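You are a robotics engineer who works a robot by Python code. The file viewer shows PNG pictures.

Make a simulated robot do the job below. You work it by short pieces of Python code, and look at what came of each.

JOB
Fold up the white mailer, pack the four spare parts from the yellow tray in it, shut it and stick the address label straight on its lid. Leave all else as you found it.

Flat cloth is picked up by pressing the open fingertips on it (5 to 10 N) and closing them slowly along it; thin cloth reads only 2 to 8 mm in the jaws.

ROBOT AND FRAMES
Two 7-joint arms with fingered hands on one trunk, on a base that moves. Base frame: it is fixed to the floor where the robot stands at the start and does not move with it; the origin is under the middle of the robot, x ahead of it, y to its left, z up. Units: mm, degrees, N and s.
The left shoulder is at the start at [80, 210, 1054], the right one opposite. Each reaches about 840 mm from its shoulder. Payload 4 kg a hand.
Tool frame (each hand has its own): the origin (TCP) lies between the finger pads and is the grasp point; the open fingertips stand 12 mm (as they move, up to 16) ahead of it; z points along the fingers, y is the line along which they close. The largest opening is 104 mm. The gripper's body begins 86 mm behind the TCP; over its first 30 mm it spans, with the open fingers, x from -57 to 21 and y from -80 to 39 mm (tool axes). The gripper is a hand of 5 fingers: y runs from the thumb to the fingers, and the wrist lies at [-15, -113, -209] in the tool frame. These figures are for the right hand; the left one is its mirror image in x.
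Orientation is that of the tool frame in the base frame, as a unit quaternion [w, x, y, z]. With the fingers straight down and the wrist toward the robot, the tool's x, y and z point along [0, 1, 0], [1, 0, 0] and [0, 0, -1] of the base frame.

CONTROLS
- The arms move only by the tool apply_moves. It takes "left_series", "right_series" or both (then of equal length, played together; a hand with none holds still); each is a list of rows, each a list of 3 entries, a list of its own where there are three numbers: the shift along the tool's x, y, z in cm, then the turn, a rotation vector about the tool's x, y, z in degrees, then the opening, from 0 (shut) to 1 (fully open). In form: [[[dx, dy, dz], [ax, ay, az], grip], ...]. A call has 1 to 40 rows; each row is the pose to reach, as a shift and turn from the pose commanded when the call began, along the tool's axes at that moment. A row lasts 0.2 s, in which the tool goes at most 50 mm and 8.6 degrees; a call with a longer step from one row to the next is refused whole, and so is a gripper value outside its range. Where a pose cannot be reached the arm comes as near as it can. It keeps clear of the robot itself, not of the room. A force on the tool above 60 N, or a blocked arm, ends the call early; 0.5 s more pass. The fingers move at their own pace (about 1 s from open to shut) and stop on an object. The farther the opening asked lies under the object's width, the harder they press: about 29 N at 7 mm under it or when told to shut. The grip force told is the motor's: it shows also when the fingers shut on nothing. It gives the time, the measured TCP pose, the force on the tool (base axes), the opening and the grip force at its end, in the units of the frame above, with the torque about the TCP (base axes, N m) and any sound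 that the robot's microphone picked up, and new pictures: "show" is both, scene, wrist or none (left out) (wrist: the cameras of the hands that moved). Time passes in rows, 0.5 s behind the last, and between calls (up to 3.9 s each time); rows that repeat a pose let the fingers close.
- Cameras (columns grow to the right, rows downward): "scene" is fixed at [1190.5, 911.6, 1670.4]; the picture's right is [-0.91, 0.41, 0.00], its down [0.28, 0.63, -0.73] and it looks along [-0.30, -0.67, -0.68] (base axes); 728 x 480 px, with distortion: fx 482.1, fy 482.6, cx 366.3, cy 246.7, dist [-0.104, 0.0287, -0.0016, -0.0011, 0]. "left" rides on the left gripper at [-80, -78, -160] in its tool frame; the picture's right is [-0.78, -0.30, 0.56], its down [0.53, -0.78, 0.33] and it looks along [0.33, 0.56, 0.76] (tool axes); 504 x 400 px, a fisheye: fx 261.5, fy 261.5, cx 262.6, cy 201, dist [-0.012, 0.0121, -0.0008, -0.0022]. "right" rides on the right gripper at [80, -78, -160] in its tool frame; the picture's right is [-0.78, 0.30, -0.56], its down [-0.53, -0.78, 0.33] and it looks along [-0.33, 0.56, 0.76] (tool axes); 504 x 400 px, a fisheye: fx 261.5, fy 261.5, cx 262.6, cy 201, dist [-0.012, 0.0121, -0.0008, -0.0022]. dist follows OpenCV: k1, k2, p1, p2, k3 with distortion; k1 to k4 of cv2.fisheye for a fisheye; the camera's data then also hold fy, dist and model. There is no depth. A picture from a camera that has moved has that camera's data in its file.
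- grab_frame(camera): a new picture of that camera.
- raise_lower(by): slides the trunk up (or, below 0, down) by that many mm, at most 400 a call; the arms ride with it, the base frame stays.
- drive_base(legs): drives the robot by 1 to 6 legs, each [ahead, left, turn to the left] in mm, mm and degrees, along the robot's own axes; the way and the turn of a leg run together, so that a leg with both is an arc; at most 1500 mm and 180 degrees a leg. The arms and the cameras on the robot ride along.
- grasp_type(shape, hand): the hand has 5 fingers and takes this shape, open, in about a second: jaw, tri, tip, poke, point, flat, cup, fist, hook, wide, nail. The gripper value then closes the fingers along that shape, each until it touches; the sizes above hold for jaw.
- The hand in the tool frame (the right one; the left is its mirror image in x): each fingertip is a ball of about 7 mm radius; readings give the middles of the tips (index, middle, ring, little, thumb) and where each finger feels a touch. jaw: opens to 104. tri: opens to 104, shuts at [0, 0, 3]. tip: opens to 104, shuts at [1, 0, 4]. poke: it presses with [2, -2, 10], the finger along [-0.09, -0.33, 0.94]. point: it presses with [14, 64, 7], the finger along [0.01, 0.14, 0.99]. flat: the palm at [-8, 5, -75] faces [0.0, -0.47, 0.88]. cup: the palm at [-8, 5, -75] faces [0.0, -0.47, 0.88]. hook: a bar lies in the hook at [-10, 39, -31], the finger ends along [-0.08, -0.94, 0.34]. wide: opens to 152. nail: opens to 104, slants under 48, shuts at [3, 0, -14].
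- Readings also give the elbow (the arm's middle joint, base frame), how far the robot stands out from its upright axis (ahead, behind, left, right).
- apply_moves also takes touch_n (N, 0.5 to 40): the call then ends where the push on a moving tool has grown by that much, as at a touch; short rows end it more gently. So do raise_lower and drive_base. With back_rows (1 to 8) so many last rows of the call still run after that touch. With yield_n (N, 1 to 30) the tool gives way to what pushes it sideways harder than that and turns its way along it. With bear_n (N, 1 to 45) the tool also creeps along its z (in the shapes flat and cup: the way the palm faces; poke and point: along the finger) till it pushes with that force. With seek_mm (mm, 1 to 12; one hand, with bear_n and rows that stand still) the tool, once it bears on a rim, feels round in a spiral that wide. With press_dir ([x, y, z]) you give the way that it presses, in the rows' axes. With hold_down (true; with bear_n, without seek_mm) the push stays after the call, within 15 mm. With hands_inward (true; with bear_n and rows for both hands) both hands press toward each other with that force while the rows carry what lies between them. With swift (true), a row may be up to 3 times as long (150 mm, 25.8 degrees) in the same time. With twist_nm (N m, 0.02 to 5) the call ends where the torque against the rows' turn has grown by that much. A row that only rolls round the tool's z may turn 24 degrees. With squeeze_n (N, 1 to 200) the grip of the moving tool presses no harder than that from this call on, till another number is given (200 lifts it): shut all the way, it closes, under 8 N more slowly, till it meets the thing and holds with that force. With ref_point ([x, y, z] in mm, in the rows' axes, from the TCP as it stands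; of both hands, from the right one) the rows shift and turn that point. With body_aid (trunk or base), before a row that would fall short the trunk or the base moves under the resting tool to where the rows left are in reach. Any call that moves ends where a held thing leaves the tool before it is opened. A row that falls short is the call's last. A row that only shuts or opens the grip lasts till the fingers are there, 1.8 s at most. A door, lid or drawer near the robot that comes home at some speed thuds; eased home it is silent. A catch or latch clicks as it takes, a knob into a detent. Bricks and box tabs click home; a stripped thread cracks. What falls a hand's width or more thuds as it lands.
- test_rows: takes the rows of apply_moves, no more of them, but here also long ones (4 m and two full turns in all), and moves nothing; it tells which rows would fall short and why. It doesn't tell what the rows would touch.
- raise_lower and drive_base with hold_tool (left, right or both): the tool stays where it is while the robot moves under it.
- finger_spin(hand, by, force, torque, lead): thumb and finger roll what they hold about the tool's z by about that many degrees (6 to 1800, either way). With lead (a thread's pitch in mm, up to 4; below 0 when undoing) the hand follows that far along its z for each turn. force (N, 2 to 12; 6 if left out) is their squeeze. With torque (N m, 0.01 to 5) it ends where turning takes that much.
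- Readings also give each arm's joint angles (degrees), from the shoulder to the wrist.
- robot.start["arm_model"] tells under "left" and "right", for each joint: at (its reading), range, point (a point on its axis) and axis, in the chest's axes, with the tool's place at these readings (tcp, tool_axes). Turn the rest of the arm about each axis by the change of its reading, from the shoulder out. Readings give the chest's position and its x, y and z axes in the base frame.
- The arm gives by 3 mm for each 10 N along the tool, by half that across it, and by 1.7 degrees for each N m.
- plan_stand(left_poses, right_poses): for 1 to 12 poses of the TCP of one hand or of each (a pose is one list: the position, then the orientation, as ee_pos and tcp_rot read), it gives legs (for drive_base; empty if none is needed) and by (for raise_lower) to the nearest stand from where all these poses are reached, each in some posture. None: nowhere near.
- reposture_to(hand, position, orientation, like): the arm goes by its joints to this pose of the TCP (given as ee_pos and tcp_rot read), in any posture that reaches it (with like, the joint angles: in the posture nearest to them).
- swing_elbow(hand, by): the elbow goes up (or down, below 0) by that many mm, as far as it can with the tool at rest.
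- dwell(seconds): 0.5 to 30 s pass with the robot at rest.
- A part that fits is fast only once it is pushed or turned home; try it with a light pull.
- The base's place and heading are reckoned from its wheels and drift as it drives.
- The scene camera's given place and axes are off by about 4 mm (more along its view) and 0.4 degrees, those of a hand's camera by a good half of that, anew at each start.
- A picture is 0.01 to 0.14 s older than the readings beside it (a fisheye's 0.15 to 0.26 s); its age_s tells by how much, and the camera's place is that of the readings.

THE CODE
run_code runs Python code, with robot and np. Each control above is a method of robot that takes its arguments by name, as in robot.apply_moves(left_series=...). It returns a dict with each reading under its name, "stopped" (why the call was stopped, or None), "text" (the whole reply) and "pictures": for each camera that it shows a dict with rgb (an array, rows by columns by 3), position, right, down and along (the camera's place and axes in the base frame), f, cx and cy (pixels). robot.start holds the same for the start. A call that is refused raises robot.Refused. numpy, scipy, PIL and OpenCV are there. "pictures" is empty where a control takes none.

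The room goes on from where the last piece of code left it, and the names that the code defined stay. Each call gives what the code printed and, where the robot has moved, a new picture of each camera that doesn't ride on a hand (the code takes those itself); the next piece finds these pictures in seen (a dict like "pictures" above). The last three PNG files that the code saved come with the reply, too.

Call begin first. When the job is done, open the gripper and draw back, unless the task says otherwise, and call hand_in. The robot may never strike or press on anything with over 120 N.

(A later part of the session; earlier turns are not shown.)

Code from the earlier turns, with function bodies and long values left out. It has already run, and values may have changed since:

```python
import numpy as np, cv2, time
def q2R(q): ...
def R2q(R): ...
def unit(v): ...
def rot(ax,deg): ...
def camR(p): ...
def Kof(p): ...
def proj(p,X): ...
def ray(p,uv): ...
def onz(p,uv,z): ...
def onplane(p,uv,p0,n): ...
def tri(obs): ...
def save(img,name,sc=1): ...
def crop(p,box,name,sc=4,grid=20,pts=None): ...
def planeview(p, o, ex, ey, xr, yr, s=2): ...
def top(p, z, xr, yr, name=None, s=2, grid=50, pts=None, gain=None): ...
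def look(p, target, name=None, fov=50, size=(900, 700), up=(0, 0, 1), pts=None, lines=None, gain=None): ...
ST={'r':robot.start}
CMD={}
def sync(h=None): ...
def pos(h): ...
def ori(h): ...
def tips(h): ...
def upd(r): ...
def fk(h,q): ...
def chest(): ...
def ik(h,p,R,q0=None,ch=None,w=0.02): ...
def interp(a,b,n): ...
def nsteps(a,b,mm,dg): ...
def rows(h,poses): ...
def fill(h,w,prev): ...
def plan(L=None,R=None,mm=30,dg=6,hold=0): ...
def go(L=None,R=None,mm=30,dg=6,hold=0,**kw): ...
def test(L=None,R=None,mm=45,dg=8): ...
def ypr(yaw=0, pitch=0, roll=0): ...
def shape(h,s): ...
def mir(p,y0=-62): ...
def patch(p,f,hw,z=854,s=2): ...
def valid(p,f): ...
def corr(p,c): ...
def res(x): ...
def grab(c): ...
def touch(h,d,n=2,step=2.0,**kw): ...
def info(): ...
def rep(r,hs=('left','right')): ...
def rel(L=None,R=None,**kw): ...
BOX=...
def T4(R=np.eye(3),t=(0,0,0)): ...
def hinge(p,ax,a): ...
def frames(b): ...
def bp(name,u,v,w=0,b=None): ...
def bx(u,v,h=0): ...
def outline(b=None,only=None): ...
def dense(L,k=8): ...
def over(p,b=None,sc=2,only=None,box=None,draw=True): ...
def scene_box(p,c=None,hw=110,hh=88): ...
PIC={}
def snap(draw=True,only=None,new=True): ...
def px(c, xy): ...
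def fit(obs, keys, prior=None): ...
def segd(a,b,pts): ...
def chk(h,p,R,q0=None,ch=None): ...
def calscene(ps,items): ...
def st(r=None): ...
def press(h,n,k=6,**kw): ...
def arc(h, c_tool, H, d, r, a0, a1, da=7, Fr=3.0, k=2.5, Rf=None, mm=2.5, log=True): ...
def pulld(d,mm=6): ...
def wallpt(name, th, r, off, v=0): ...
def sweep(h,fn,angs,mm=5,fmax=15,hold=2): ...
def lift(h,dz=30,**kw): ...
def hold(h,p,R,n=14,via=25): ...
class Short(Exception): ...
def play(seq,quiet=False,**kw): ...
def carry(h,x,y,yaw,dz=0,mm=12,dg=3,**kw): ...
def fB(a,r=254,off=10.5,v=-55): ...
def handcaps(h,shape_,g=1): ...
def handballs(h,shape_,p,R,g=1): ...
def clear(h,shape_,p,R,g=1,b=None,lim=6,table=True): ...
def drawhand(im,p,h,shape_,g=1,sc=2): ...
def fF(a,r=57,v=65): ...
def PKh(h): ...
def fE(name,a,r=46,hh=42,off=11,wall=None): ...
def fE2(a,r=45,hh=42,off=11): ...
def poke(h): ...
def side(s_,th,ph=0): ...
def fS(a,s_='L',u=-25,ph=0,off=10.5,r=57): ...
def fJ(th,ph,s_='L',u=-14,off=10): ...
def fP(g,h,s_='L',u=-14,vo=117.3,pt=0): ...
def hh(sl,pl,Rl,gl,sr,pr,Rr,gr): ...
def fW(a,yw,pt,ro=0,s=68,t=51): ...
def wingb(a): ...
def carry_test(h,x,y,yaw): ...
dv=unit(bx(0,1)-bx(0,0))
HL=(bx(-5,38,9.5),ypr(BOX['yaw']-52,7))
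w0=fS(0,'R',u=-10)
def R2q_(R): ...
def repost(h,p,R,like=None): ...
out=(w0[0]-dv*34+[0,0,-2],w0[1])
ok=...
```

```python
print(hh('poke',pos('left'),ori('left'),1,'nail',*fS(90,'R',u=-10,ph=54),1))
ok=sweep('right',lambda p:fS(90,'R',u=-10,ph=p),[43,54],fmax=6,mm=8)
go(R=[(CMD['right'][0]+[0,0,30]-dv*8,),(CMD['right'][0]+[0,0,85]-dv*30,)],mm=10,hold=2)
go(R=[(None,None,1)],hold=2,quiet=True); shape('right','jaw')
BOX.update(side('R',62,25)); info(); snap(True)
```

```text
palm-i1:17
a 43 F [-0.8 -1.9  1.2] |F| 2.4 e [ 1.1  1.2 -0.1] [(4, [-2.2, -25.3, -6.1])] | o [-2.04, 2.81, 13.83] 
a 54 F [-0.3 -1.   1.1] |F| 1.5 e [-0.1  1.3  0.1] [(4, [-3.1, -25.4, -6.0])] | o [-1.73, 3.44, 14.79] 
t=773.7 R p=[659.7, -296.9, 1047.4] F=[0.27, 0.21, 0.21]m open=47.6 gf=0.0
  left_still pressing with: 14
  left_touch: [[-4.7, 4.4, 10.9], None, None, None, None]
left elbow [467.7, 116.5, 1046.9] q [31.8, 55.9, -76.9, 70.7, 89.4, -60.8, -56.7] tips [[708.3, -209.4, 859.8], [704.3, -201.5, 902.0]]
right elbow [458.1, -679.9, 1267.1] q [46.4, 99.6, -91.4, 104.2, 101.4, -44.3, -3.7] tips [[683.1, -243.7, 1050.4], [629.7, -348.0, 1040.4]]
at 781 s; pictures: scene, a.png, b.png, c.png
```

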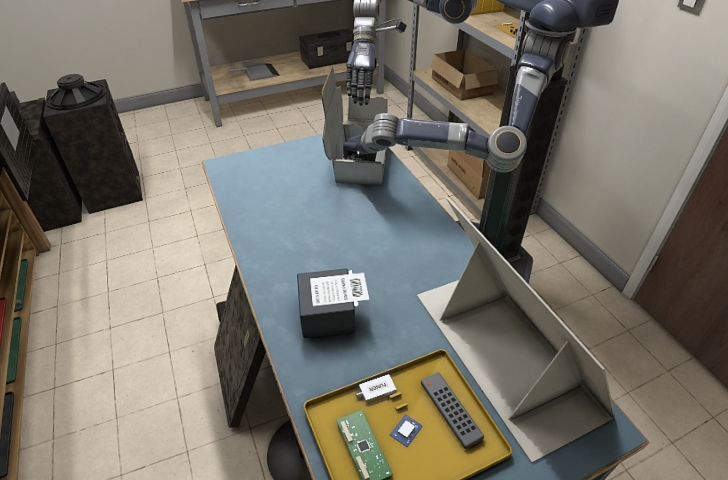

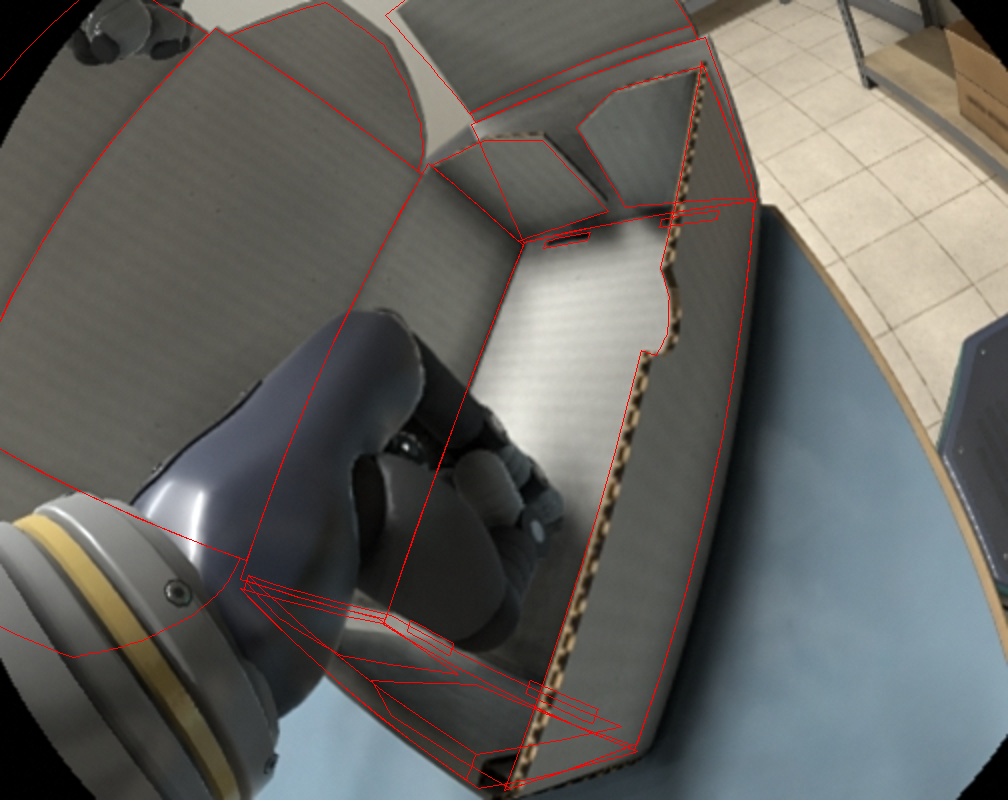

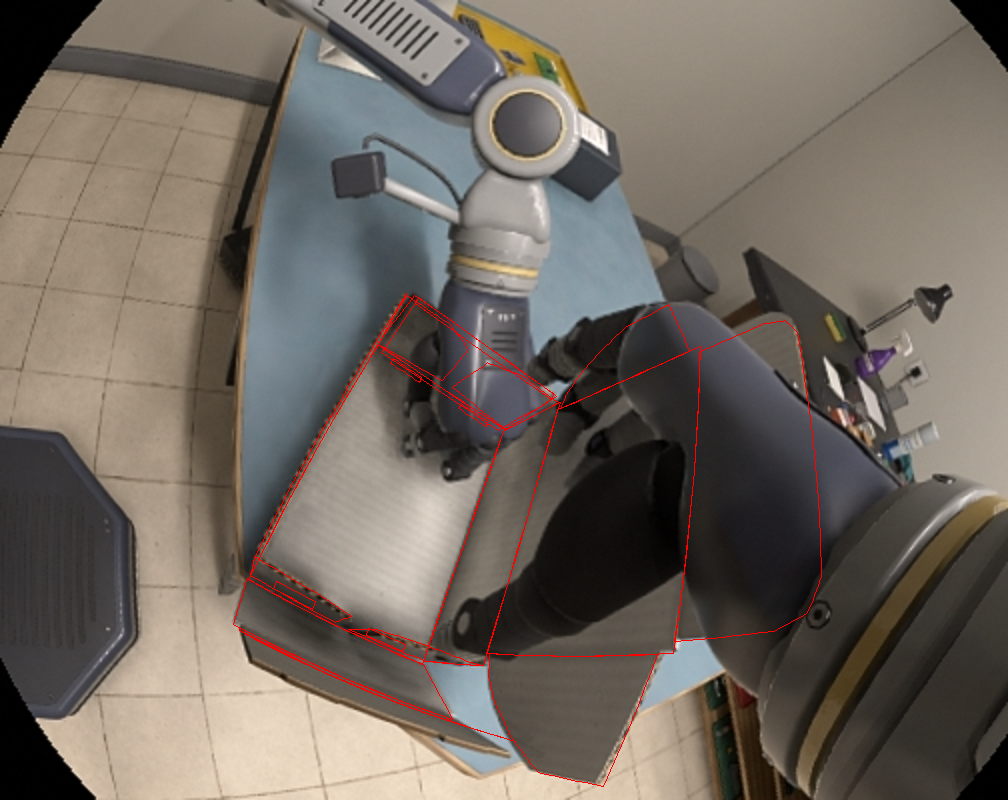

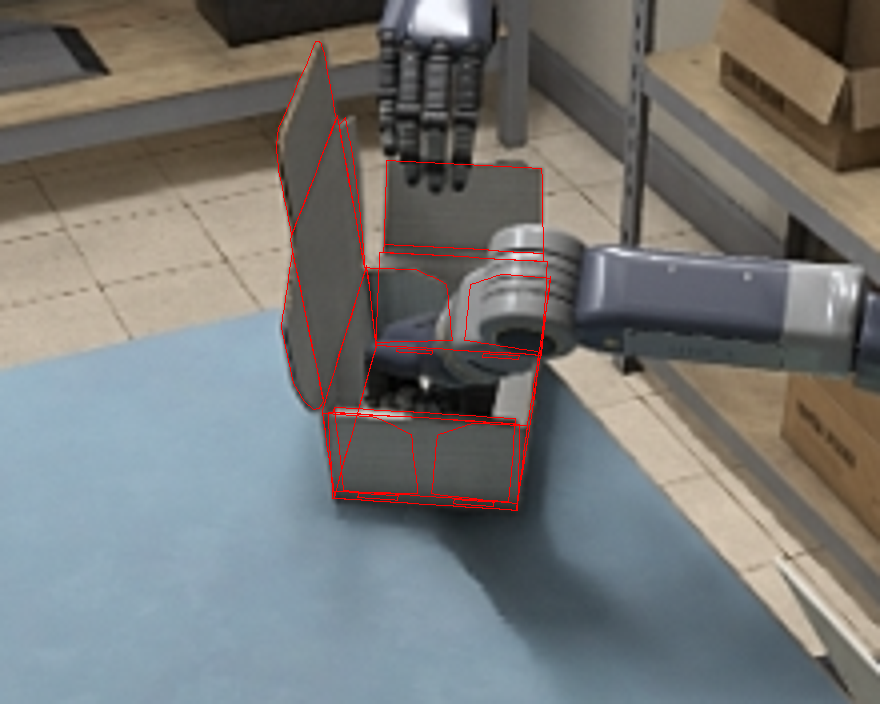

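```python
BOX.update(side('R',60,22))
J0=fJ(60,22,'R'); Jpre=(J0[0]-dv*18,J0[1],J0[2])
path=[(CMD['right'][0]-dv*75+[0,0,5],ypr(BOX['yaw']+90,12),J0[2]),(Jpre[0]+[0,0,45]-dv*5,ypr(BOX['yaw']+90,35)),Jpre]
seq=plan(R=path,mm=20,dg=8)['right']
for w in seq: print(np.round(w[0]),clear('right','jaw',*w,lim=10))
steps=[(75,24),(90,28),(90,45),(90,60),(90,72),(90,84),(90,96),(90,110),(90,125),(90,140),(90,152),(90,162)]
test(R=path+[fJ(a,b,'R') for a,b in steps])
q=None
for w in [Jpre]+[fJ(a,b,'R') for a,b in steps[::2]]: q=chk('right',w[0],w[1],q0=q); print('    ',hh('poke',pos('left'),ori('left'),1,'jaw',*w))
```

```text
[ 649. -313. 1049.] 
[ 640. -329. 1050.] 
[ 631. -345. 1051.] 
[ 621. -361. 1053.] 
[ 613. -374. 1041.] 
[ 604. -387. 1028.] 
[ 595. -400. 1016.] 
[ 587. -413. 1004.] 
[ 578. -426.  992.] 
[ 579. -424.  977.] 
[ 580. -423.  962.] 
[ 580. -421.  947.] 
every row is in reach
right fingertips at the last pose, as now bent (base frame): [[660.0, -269.0, 889.0], [675.0, -277.0, 887.0], [689.0, -285.0, 891.0], [702.0, -295.0, 910.0], [607.0, -374.0, 889.0]]
right q [ 107.   51. -111.  103.  135.  -53.  -95.] err 0.0 0.0 elbow [ 183. -675. 1035.] wrist [ 479. -628. 1008.] board gap 834
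     palm-m2:183
right q [  96.   52. -109.  106.  131.  -42.  -88.] err 0.0 0.0 elbow [ 226. -690. 1039.] wrist [ 506. -581. 1028.] board gap 834
     palm-m2:133
right q [  81.   56. -109.  106.  126.  -28.  -78.] err 0.0 0.0 elbow [ 291. -706. 1057.] wrist [ 535. -531. 1039.] board gap 791
     palm-m2:80
right q [  75.   59. -110.  104.  124.  -23.  -75.] err 0.0 0.0 elbow [ 321. -708. 1067.] wrist [ 546. -511. 1034.] board gap 770
     palm-m2:57
right q [  58.   82. -119.  106.  129.   -7.  -59.] err 0.0 0.0 elbow [ 413. -716. 1187.] wrist [ 562. -484. 1066.] board gap 744
     palm-m2:49
right q [  39.  103. -131.  105.  140.   -1.  -47.] err 0.0 0.0 elbow [ 485. -648. 1297.] wrist [ 582. -449. 1094.] board gap 709
     palm-m0:48
right q [  30.  110. -138.  103.  144.   -3.  -41.] err 0.0 0.0 elbow [ 505. -601. 1333.] wrist [ 592. -431. 1101.] board gap 690
     palm-m0:56
at 783 s; pictures: scene
```

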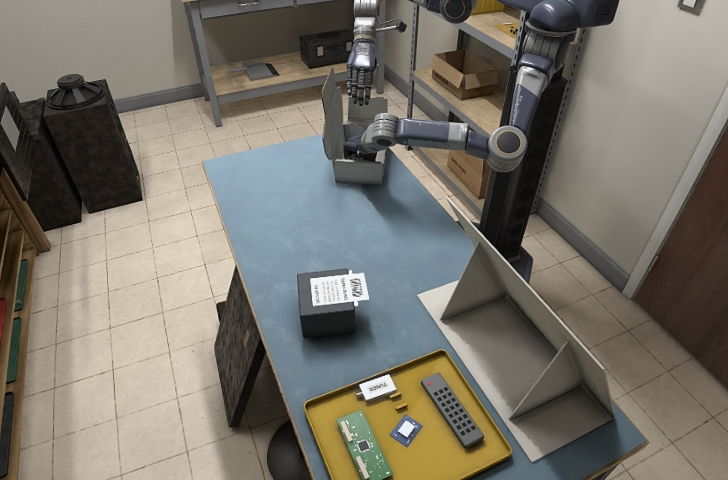

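```python
go(R=path,mm=20,hold=2); info()
ez=ST['r']['right_elbow'][2]
if ez>1000:
    upd(robot.swing_elbow(hand='right',by=float(985-ez))); sync('right'); CMD['right'][2]=J0[2]; info()
it=iter(steps); 
ok=sweep('right',lambda ab:fJ(ab[0],ab[1],'R'),[(62,22)]+steps[:5],fmax=7,mm=7)
BOX.update(side('R',90,72)); info(); snap(True)
```

```text
t=787.5 R p=[578.9, -421.4, 946.0] F=[-0.13, 0.07, -0.17]m open=64.8 gf=0.1
  left_still pressing with: 14
  left_touch: [[-5.1, 3.8, 9.7], None, None, None, None]
left elbow [469.0, 117.1, 1044.8] q [31.8, 56.2, -76.7, 70.6, 89.6, -61.4, -56.7] tips [[708.9, -210.2, 859.8], [704.3, -202.4, 903.5]]
right elbow [181.3, -677.4, 1037.0] q [106.6, 52.4, -111.7, 102.9, 136.7, -52.7, -96.2] tips [[588.9, -392.7, 972.3], [566.9, -442.7, 915.1]]
left elbow [469.0, 117.1, 1044.8] q [31.8, 56.2, -76.6, 70.5, 89.7, -61.5, -56.8] tips [[710.5, -211.7, 860.8], [704.9, -201.7, 903.7]]
right elbow [184.2, -681.4, 1038.6] q [106.4, 52.3, -111.6, 102.8, 136.6, -52.6, -96.1] tips [[590.1, -390.9, 972.7], [568.1, -441.0, 915.6]]
a (62, 22) F [ 0.2 -0.1 -0.7] |F| 0.7 e [-0.2 -1.2  0.2] [] | o [-2.03, 3.48, 14.18] 
a (75, 24) F [0.6 0.1 0.3] |F| 0.7 e [ 0.1 -0.5  0.6] [] | o [-2.34, 3.06, 14.21] 
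a (90, 28) F [-0.1 -0.3  0. ] |F| 0.3 e [ 1.7 -1.6 -0.9] [(0, [10.0, 40.9, 11.9])] | o [-2.05, 2.98, 13.88] 
a (90, 45) F [-0.7 -1.2  0. ] |F| 1.4 e [-0.4 -0.4  0.5] [(0, [10.2, 40.7, 12.1]), (1, [-6.5, 38.1, 11.5])] | o [-2.33, 2.88, 14.39] 
a (90, 60) F [-0.8 -1.2  1.1] |F| 1.8 e [ 0.3 -1.9  0.4] [(1, [-8.9, 38.1, 12.4])] | o [-1.8, 2.97, 14.52] 
a (90, 72) F [ 0.1 -1.1  1.5] |F| 1.8 e [ 1.2 -0.1 -0. ] [(1, [-10.1, 40.0, 11.9])] | o [-1.66, 2.19, 14.01] 
left elbow [470.3, 113.8, 1048.6] q [31.8, 56.1, -76.7, 70.6, 89.6, -61.3, -56.8] tips [[710.4, -210.2, 860.1], [705.0, -202.1, 903.6]]
right elbow [320.1, -709.9, 1069.2] q [74.9, 58.9, -109.8, 104.5, 124.6, -22.6, -74.7] tips [[653.7, -284.2, 956.9], [627.8, -341.0, 909.7]]
at 797 s; pictures: scene, a.png, b.png, c.png
```

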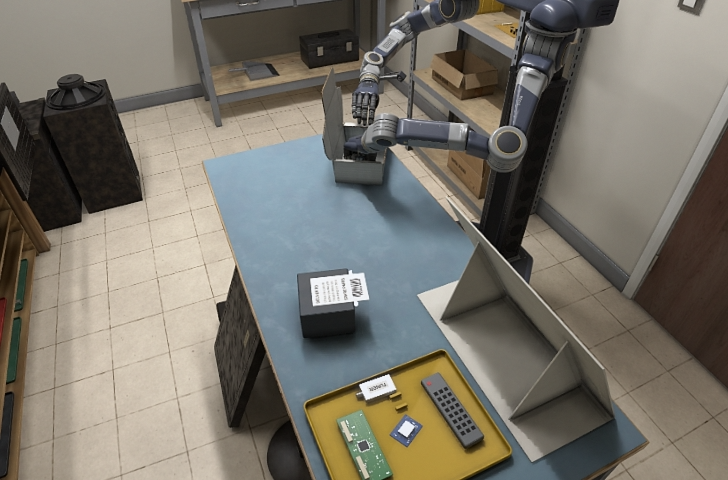

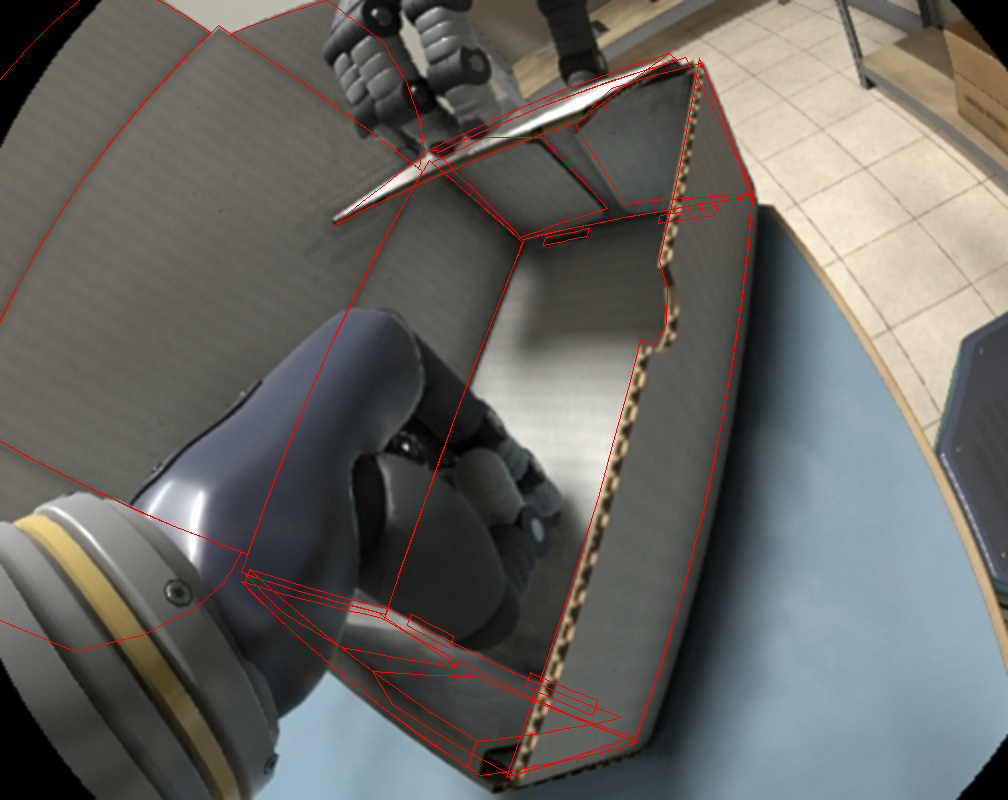

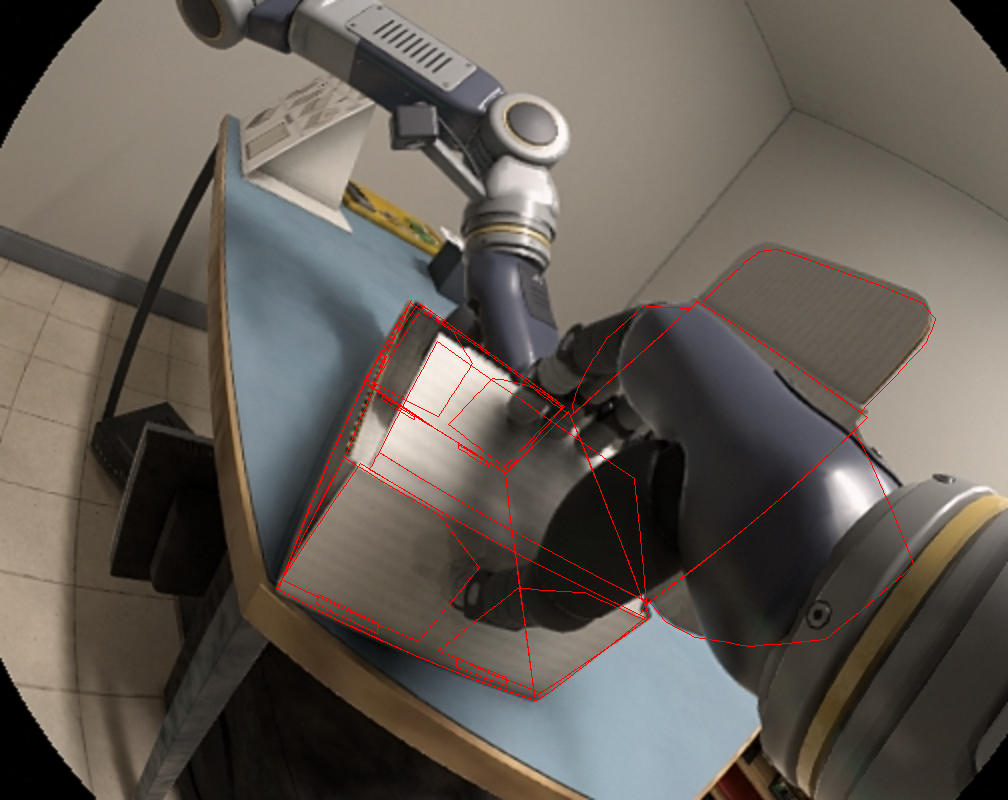

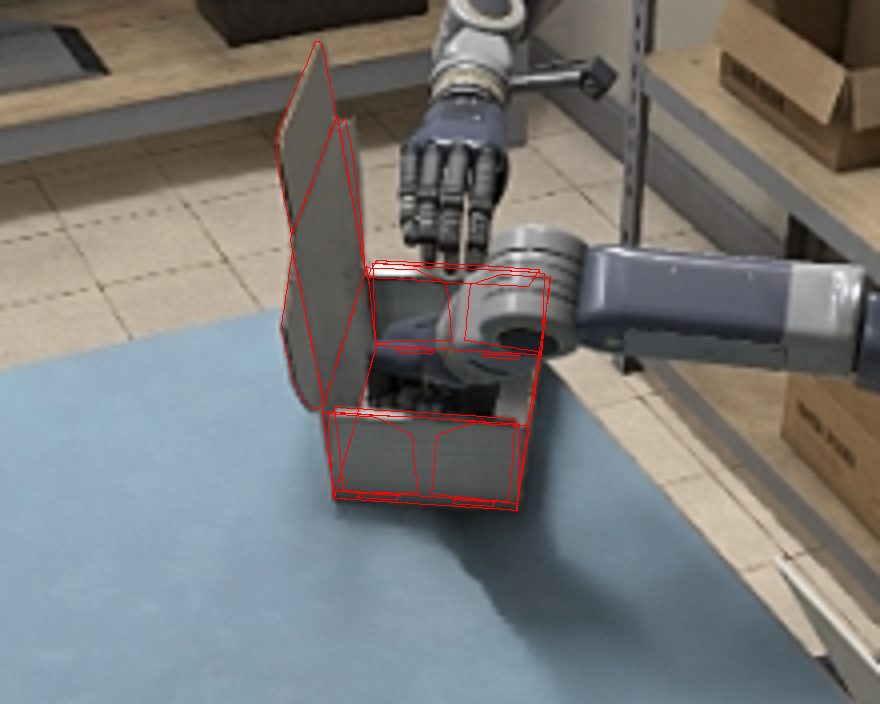

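```python
g=CMD['right'][2]
r=upd(robot.swing_elbow(hand='right',by=-80.)); sync('right'); CMD['right'][2]=g; print(r['text'][:200]); info()
r=test(R=[fJ(90,p,'R') for p in (84,96,110,125,140,152)])
```

```text
t: 797.7
left_ee_pos: [712.0, -209.1, 863.2]
left_tcp_rot: [0.063, 0.995, 0.071, 0.006]
left_contact_force: [-2.0, 1.6, 14.0]
left_still pressing with: 14
left_ft_torque: [-0.01, 0.06, -0.02]
left_ope
left elbow [470.3, 113.8, 1048.6] q [31.8, 56.1, -76.7, 70.5, 89.6, -61.3, -56.9] tips [[710.3, -209.8, 860.0], [704.9, -201.7, 903.5]]
right elbow [283.4, -653.3, 995.3] q [80.7, 41.1, -99.3, 104.2, 99.1, -39.6, -61.9] tips [[653.3, -284.0, 958.2], [627.4, -340.8, 911.0]]
every row is in reach
right fingertips at the last pose, as now bent (base frame): [[652.0, -284.0, 890.0], [667.0, -293.0, 890.0], [682.0, -300.0, 894.0], [695.0, -307.0, 906.0], [619.0, -355.0, 889.0]]
at 798 s; pictures: scene
```

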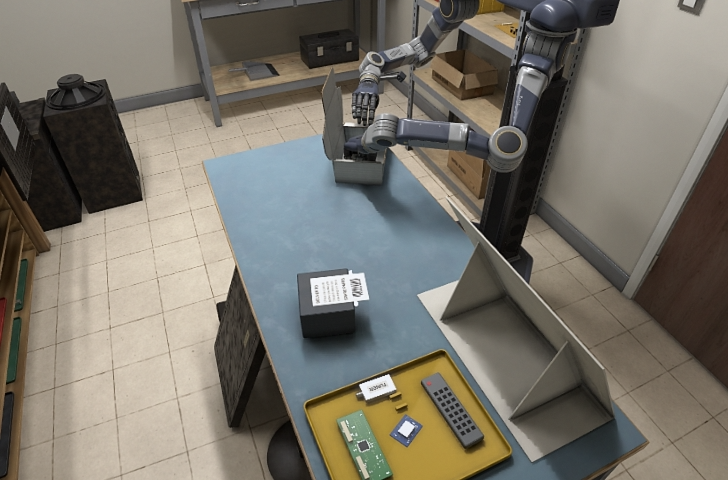

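```python
ok=sweep('right',lambda p:fJ(90,p,'R'),[84,96,110,125,138,150],fmax=9,mm=6)
if ok: ok=sweep('right',lambda h:fP(.32,h,'R'),[33,24,14],fmax=10,mm=4)
BOX.update(side('R',90,158)); info(); snap(False)
```

```text
a 84 F [-0.1  0.2  1.7] |F| 1.7 e [ 0.4 -0.1 -1.2] [(1, [-9.6, 38.2, 12.1])] | o [-1.77, 2.43, 13.2] 
a 96 F [-0.5 -0.8  1.4] |F| 1.7 e [ 0.  -0.9 -1.2] [(1, [-10.7, 38.2, 12.6])] | o [-1.38, 2.48, 13.14] 
a 110 F [-2.2 -2.7  2. ] |F| 4.0 e [ 0.1 -0.8 -0.6] [(1, [-12.5, 30.6, 12.5]), (4, [-0.4, -26.7, 4.2])] | o [-0.9, 3.05, 14.07] 
a 125 F [0.2 0.7 1.8] |F| 2.0 e [ 0.7  0.1 -0.2] [(0, [5.6, 26.7, 8.1]), (2, [-29.8, 26.3, 7.1])] | o [-0.74, 1.67, 14.77] 
a 138 F [-0.3  0.3  1.9] |F| 1.9 e [-0.3 -0.7 -0.5] [(0, [6.3, 23.3, 7.0]), (1, [-12.2, 23.4, 8.9]), (2, [-27.3, 21.0, 4.6]), (4, [-0.2, -18.4, 3.2])] | o [0.9, 0.18, 14.43] 
a 150 F [-0.8 -1.6  2.2] |F| 2.8 e [-1.3 -1.9 -1.3] [(0, [5.4, 15.9, 6.1]), (4, [0.4, -12.7, 1.8])] | o [-0.46, 1.86, 14.7] 
a 33 F [0.4 0.  2.2] |F| 2.2 e [-0.9 -0.7 -0.4] [(0, [5.4, 18.9, 7.3]), (4, [-0.5, -14.6, 3.0])] | o [-1.39, 2.85, 13.83] 
a 24 F [-0.1  0.6  1.6] |F| 1.7 e [-0.2 -1.4 -1.4] [(0, [6.5, 18.0, 6.7]), (4, [0.0, -14.4, 2.9])] | o [-1.09, 3.34, 12.87] 
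a 14 F [0.1 0.1 1.3] |F| 1.3 e [-0.8  0.3  0.6] [(0, [5.8, 18.4, 6.2]), (4, [0.0, -15.3, 3.2])] | o [-0.95, 3.02, 13.33] 
left elbow [469.9, 117.7, 1042.4] q [31.9, 56.1, -76.7, 70.8, 89.4, -61.3, -56.6] tips [[710.4, -210.5, 860.3], [704.5, -202.2, 902.9]]
right elbow [421.2, -674.0, 1079.5] q [51.3, 62.1, -98.1, 100.4, 67.5, -51.2, -10.7] tips [[645.4, -295.1, 866.0], [627.1, -338.5, 867.0]]
at 809 s; pictures: scene, a.png, b.png, c.png
```

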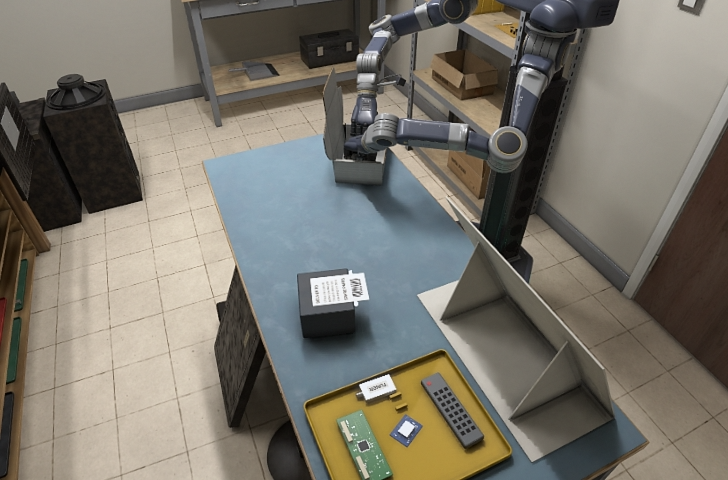

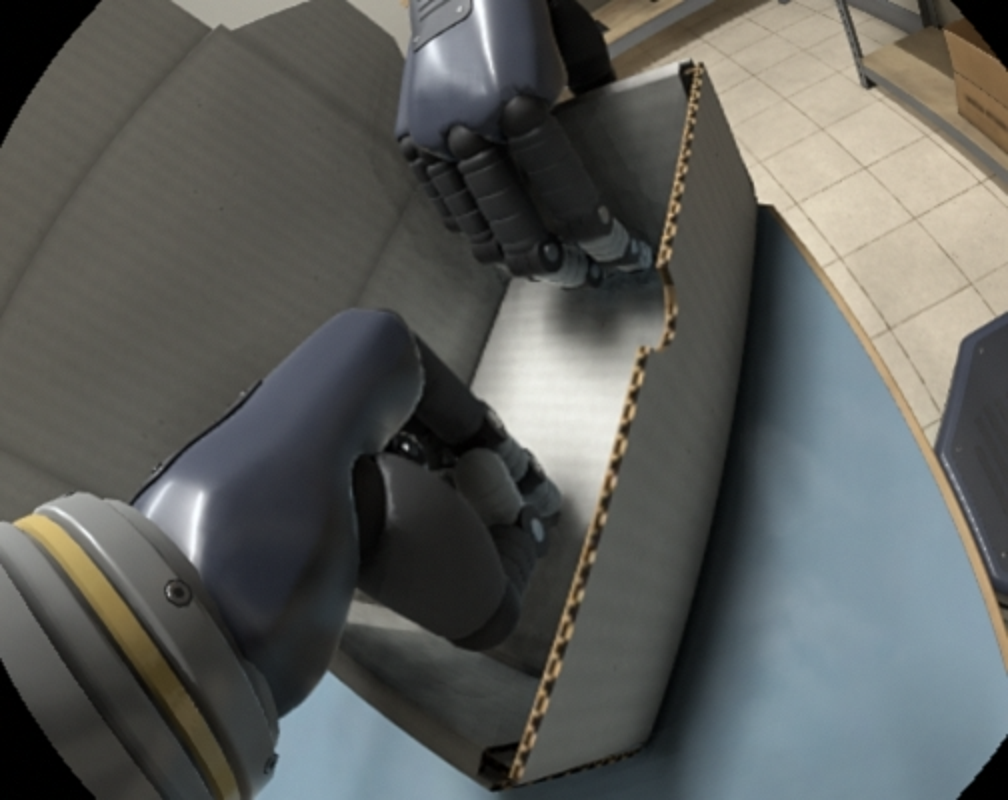

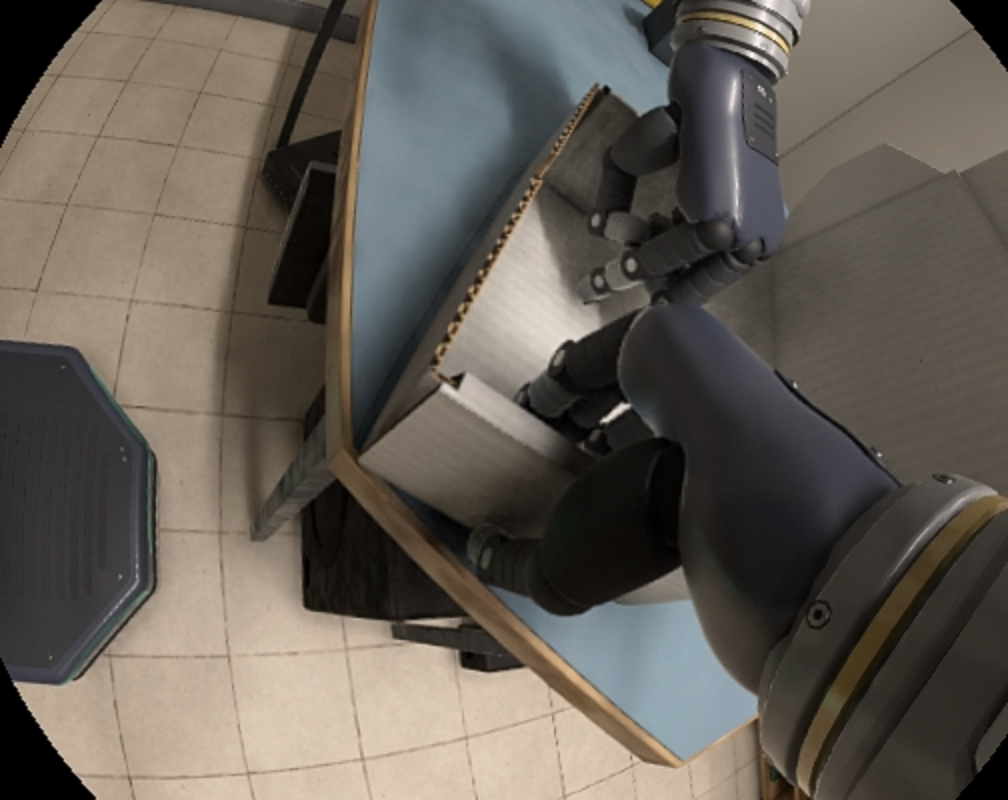

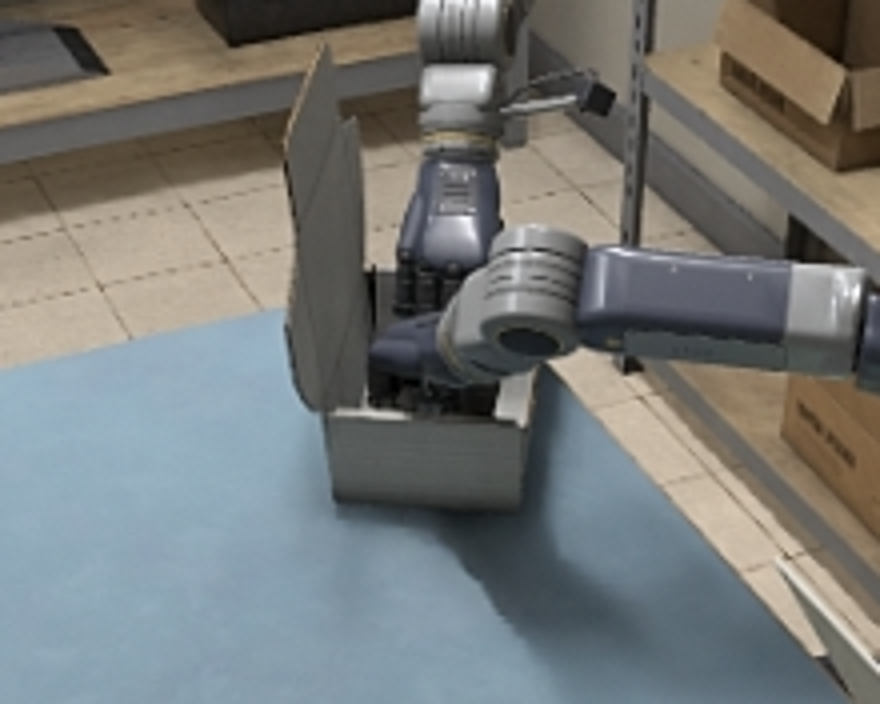

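```python
for g in (.26,.2,.16,.13,.10):
    r=go(R=[fP(g,14,'R')],mm=3,hold=2,squeeze_n=30)
    if 'heard' in r: break
snap(False)
```

```text
t=810.0 R p=[636.5, -324.5, 866.9] F=[-0.93, -1.99, 0.27]m open=25.8 gf=2.0
  left_still pressing with: 14
  left_touch: [[-5.0, 3.6, 10.8], None, None, None, None]
  right_touch: [[6.0, 13.5, 4.2], None, None, None, [-0.1, -10.2, 2.5]]
t=811.3 R p=[635.0, -327.1, 866.3] F=[-2.82, -2.56, 0.0]m open=21.1 gf=5.3
  left_still pressing with: 14
  left_touch: [[-5.2, 4.2, 11.0], None, None, None, None]
  right_touch: [[5.7, 10.4, 3.9], [-11.4, 11.0, 2.9], None, None, [0.2, -7.1, 2.3]]
t=812.4 R p=[632.8, -327.3, 868.1] F=[-0.14, -0.65, 0.05]m open=17.7 gf=9.9
  left_still pressing with: 14
  left_touch: [[-4.9, 5.3, 11.2], None, None, None, None]
  right_touch: [[5.9, 10.0, 4.7], [-10.1, 9.5, 3.5], [-28.1, 9.8, 0.5], None, [0.0, -5.9, 2.7]]
t=813.5 R p=[632.6, -328.5, 866.2] F=[-1.26, -1.74, -0.31]m open=14.3 gf=7.6
  left_still pressing with: 14
  left_touch: [[-5.6, 4.9, 11.7], None, None, None, None]
  right_touch: [[5.5, 7.9, 4.4], [-11.1, 8.3, 2.9], [-27.0, 7.9, -0.2], None, [0.2, -4.1, 0.9]]
t=814.6 R p=[633.3, -329.7, 866.6] F=[-1.25, -1.47, 0.26]m open=11.2 gf=6.4
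  left_still pressing with: 14
  left_touch: [[-5.3, 5.1, 10.7], None, None, None, None]
  right_touch: [[7.1, 5.7, 2.9], [-10.5, 5.9, 3.3], [-26.5, 5.8, 0.1], [-43.2, 6.2, -12.1], [-0.5, -2.4, 2.8]]
at 815 s; pictures: scene, a.png, b.png, c.png
```

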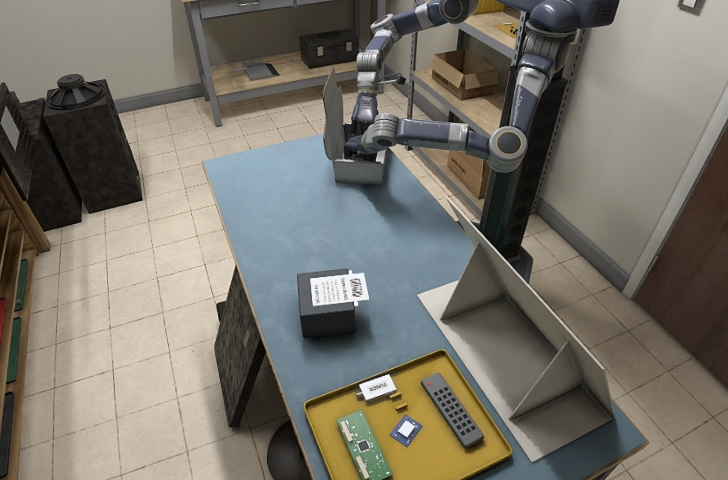

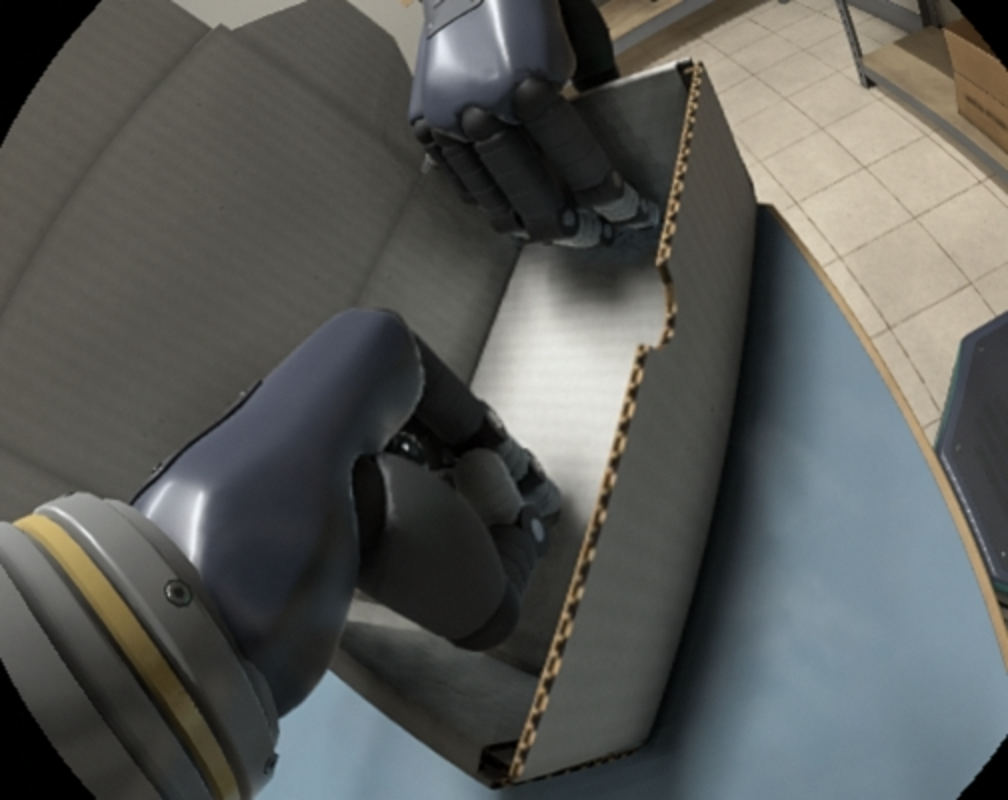

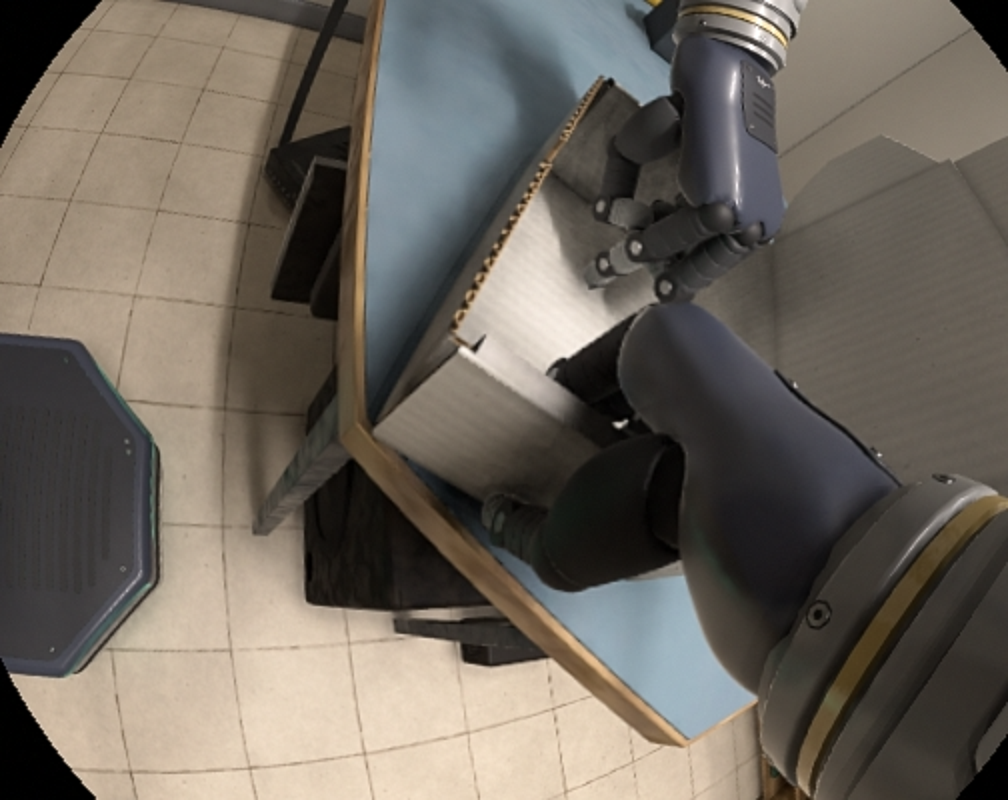

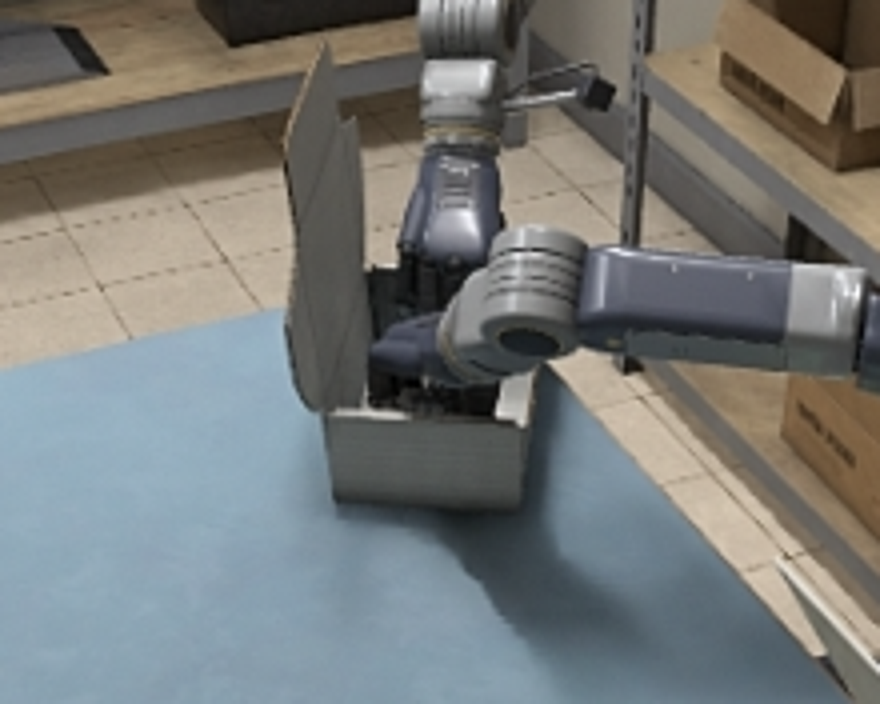

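```python
r=go(R=[fP(.06,14,'R')],mm=3,hold=3)
r=go(R=[fP(.06,12.5,'R')],mm=1,hold=3)
r=go(R=[fP(.15,13,'R',vo=118)],mm=3,hold=3)
snap(False)
```

```text
t=815.9 R p=[633.1, -330.1, 866.9] F=[0.85, 1.15, -0.35]m open=9.3 gf=11.7
  left_still pressing with: 14
  left_touch: [[-5.3, 6.4, 11.3], None, None, None, None]
  right_touch: [[6.1, 6.7, 3.9], [-11.1, 5.6, 2.6], [-28.1, 6.2, -0.4], [-43.0, 5.6, -11.8], [0.1, -3.2, 1.7]]
t=817.0 R p=[632.3, -331.1, 867.8] F=[2.12, 2.42, 1.68]m open=8.7 gf=10.9
  left_still pressing with: 14
  left_touch: [[-5.0, 5.7, 11.3], None, None, None, None]
  right_touch: [[6.4, 6.9, 3.6], [-10.7, 7.1, 3.1], [-27.9, 6.8, -0.1], [-42.3, 6.9, -12.5], [-0.6, -3.3, 1.7]]
t=818.4 R p=[633.5, -328.6, 866.5] F=[-0.55, -1.3, 0.02]m open=15.2 gf=0.1
  left_still pressing with: 14
  left_touch: [[-4.9, 5.8, 11.4], None, None, None, None]
  right_touch: [None, None, None, None, [-0.6, -6.2, 1.7]]
at 818 s; pictures: scene, a.png, b.png, c.png
```

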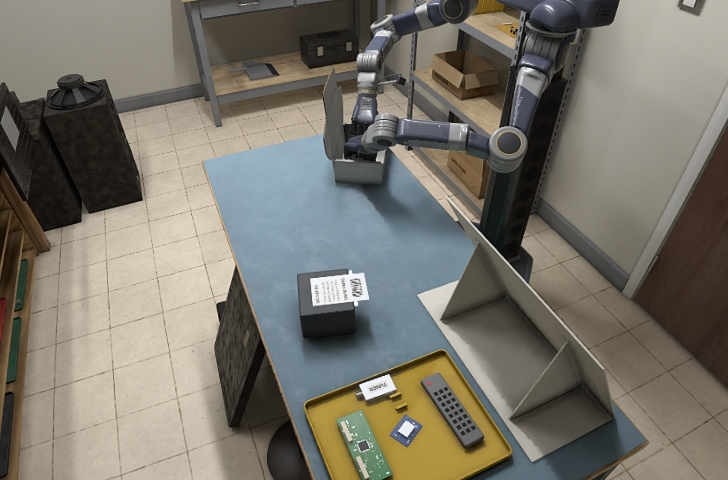

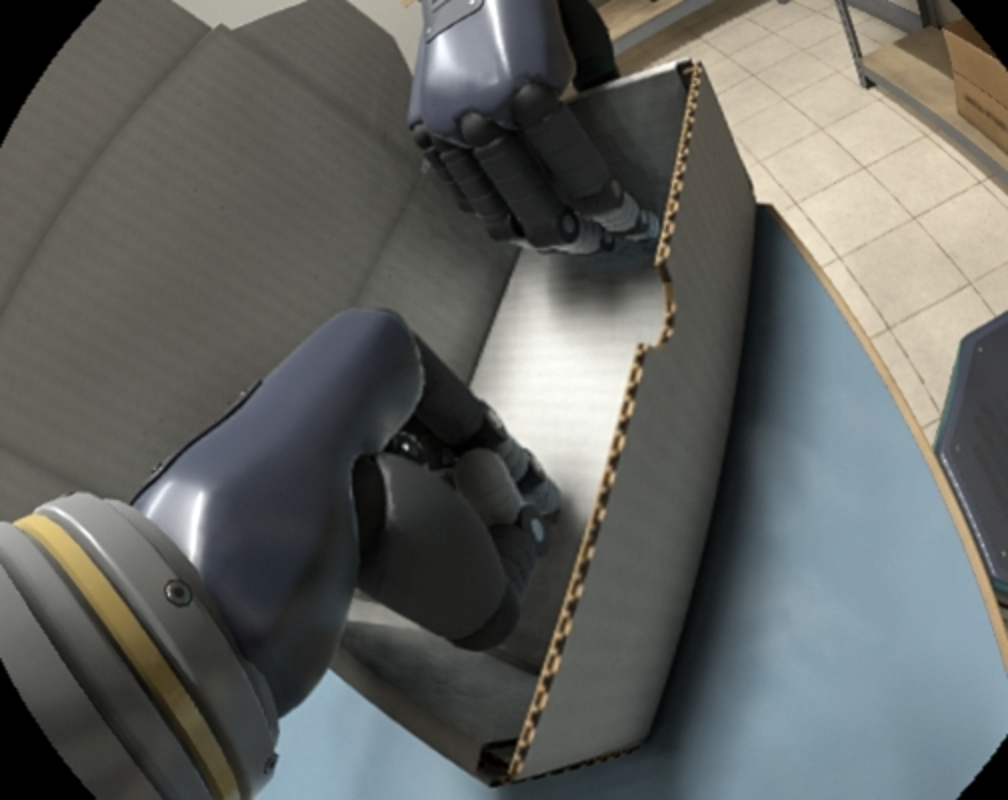

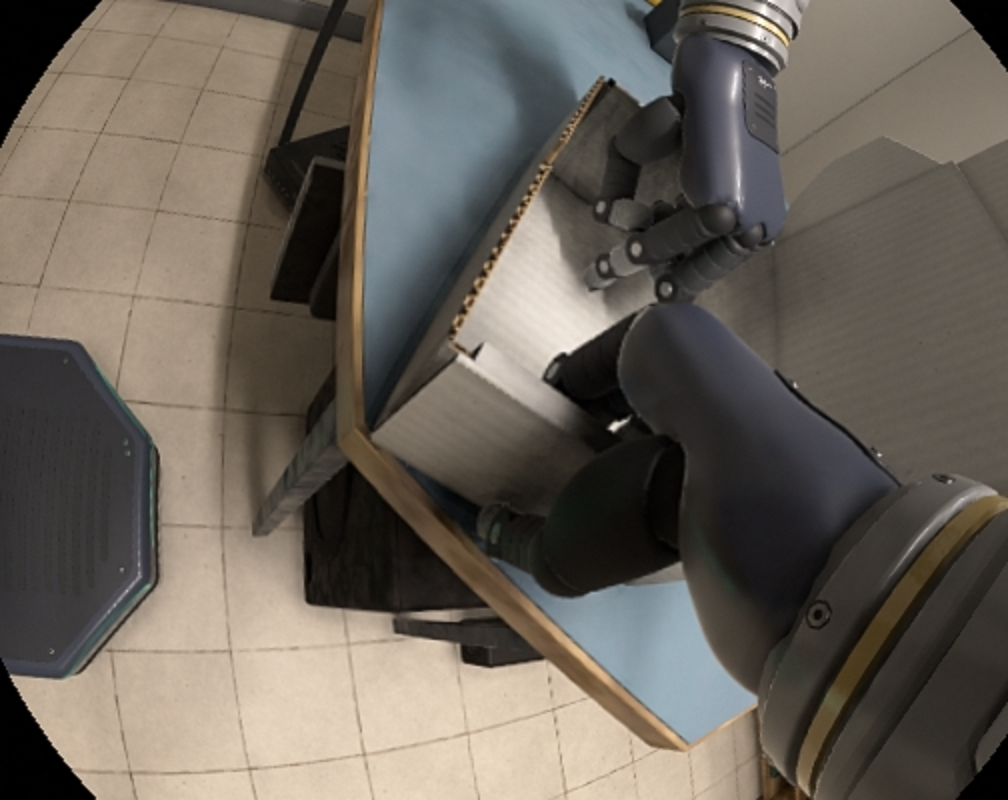

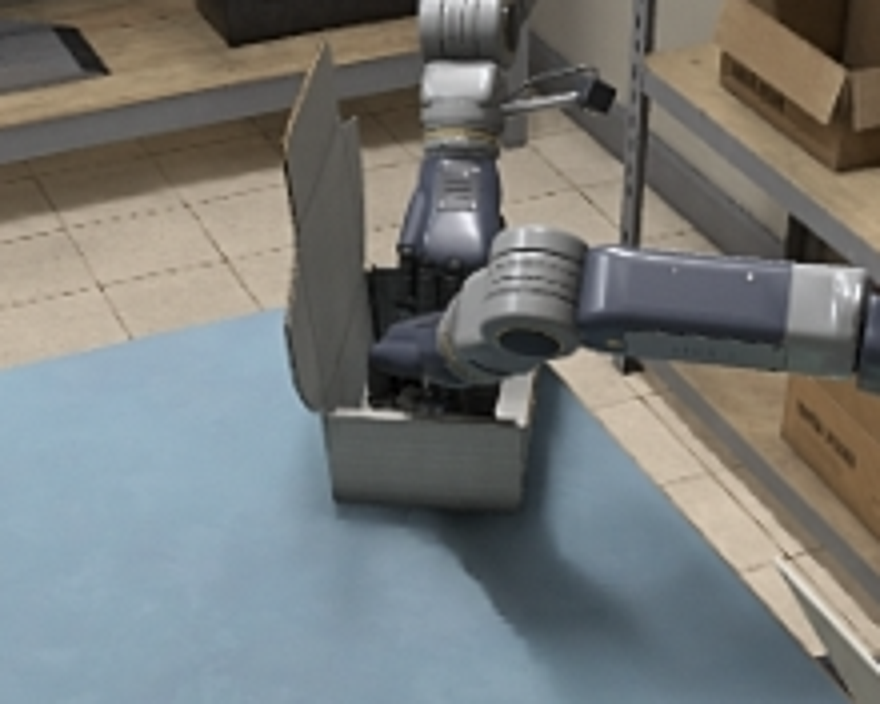

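```python
go(R=[(None,None,.36)],hold=3)
go(R=[(CMD['right'][0]+[0,0,85],)],mm=15,hold=2)
BOX.update(side('R',90,180)); snap(True)
over(PIC['left'],sc=6,box=(200,10,380,150),draw=False).save('c.png')
```

```text
t=819.8 R p=[633.5, -328.3, 866.7] F=[-0.11, -0.09, 0.03]m open=37.4 gf=0.0
  left_still pressing with: 14
  left_touch: [[-5.3, 5.9, 11.1], None, None, None, None]
t=821.9 R p=[635.0, -328.3, 951.8] F=[0.05, -0.07, 0.33]m open=37.4 gf=0.0
  left_still pressing with: 14
  left_touch: [[-5.3, 5.6, 10.7], None, None, None, None]
at 822 s; pictures: scene, a.png, b.png, c.png
```

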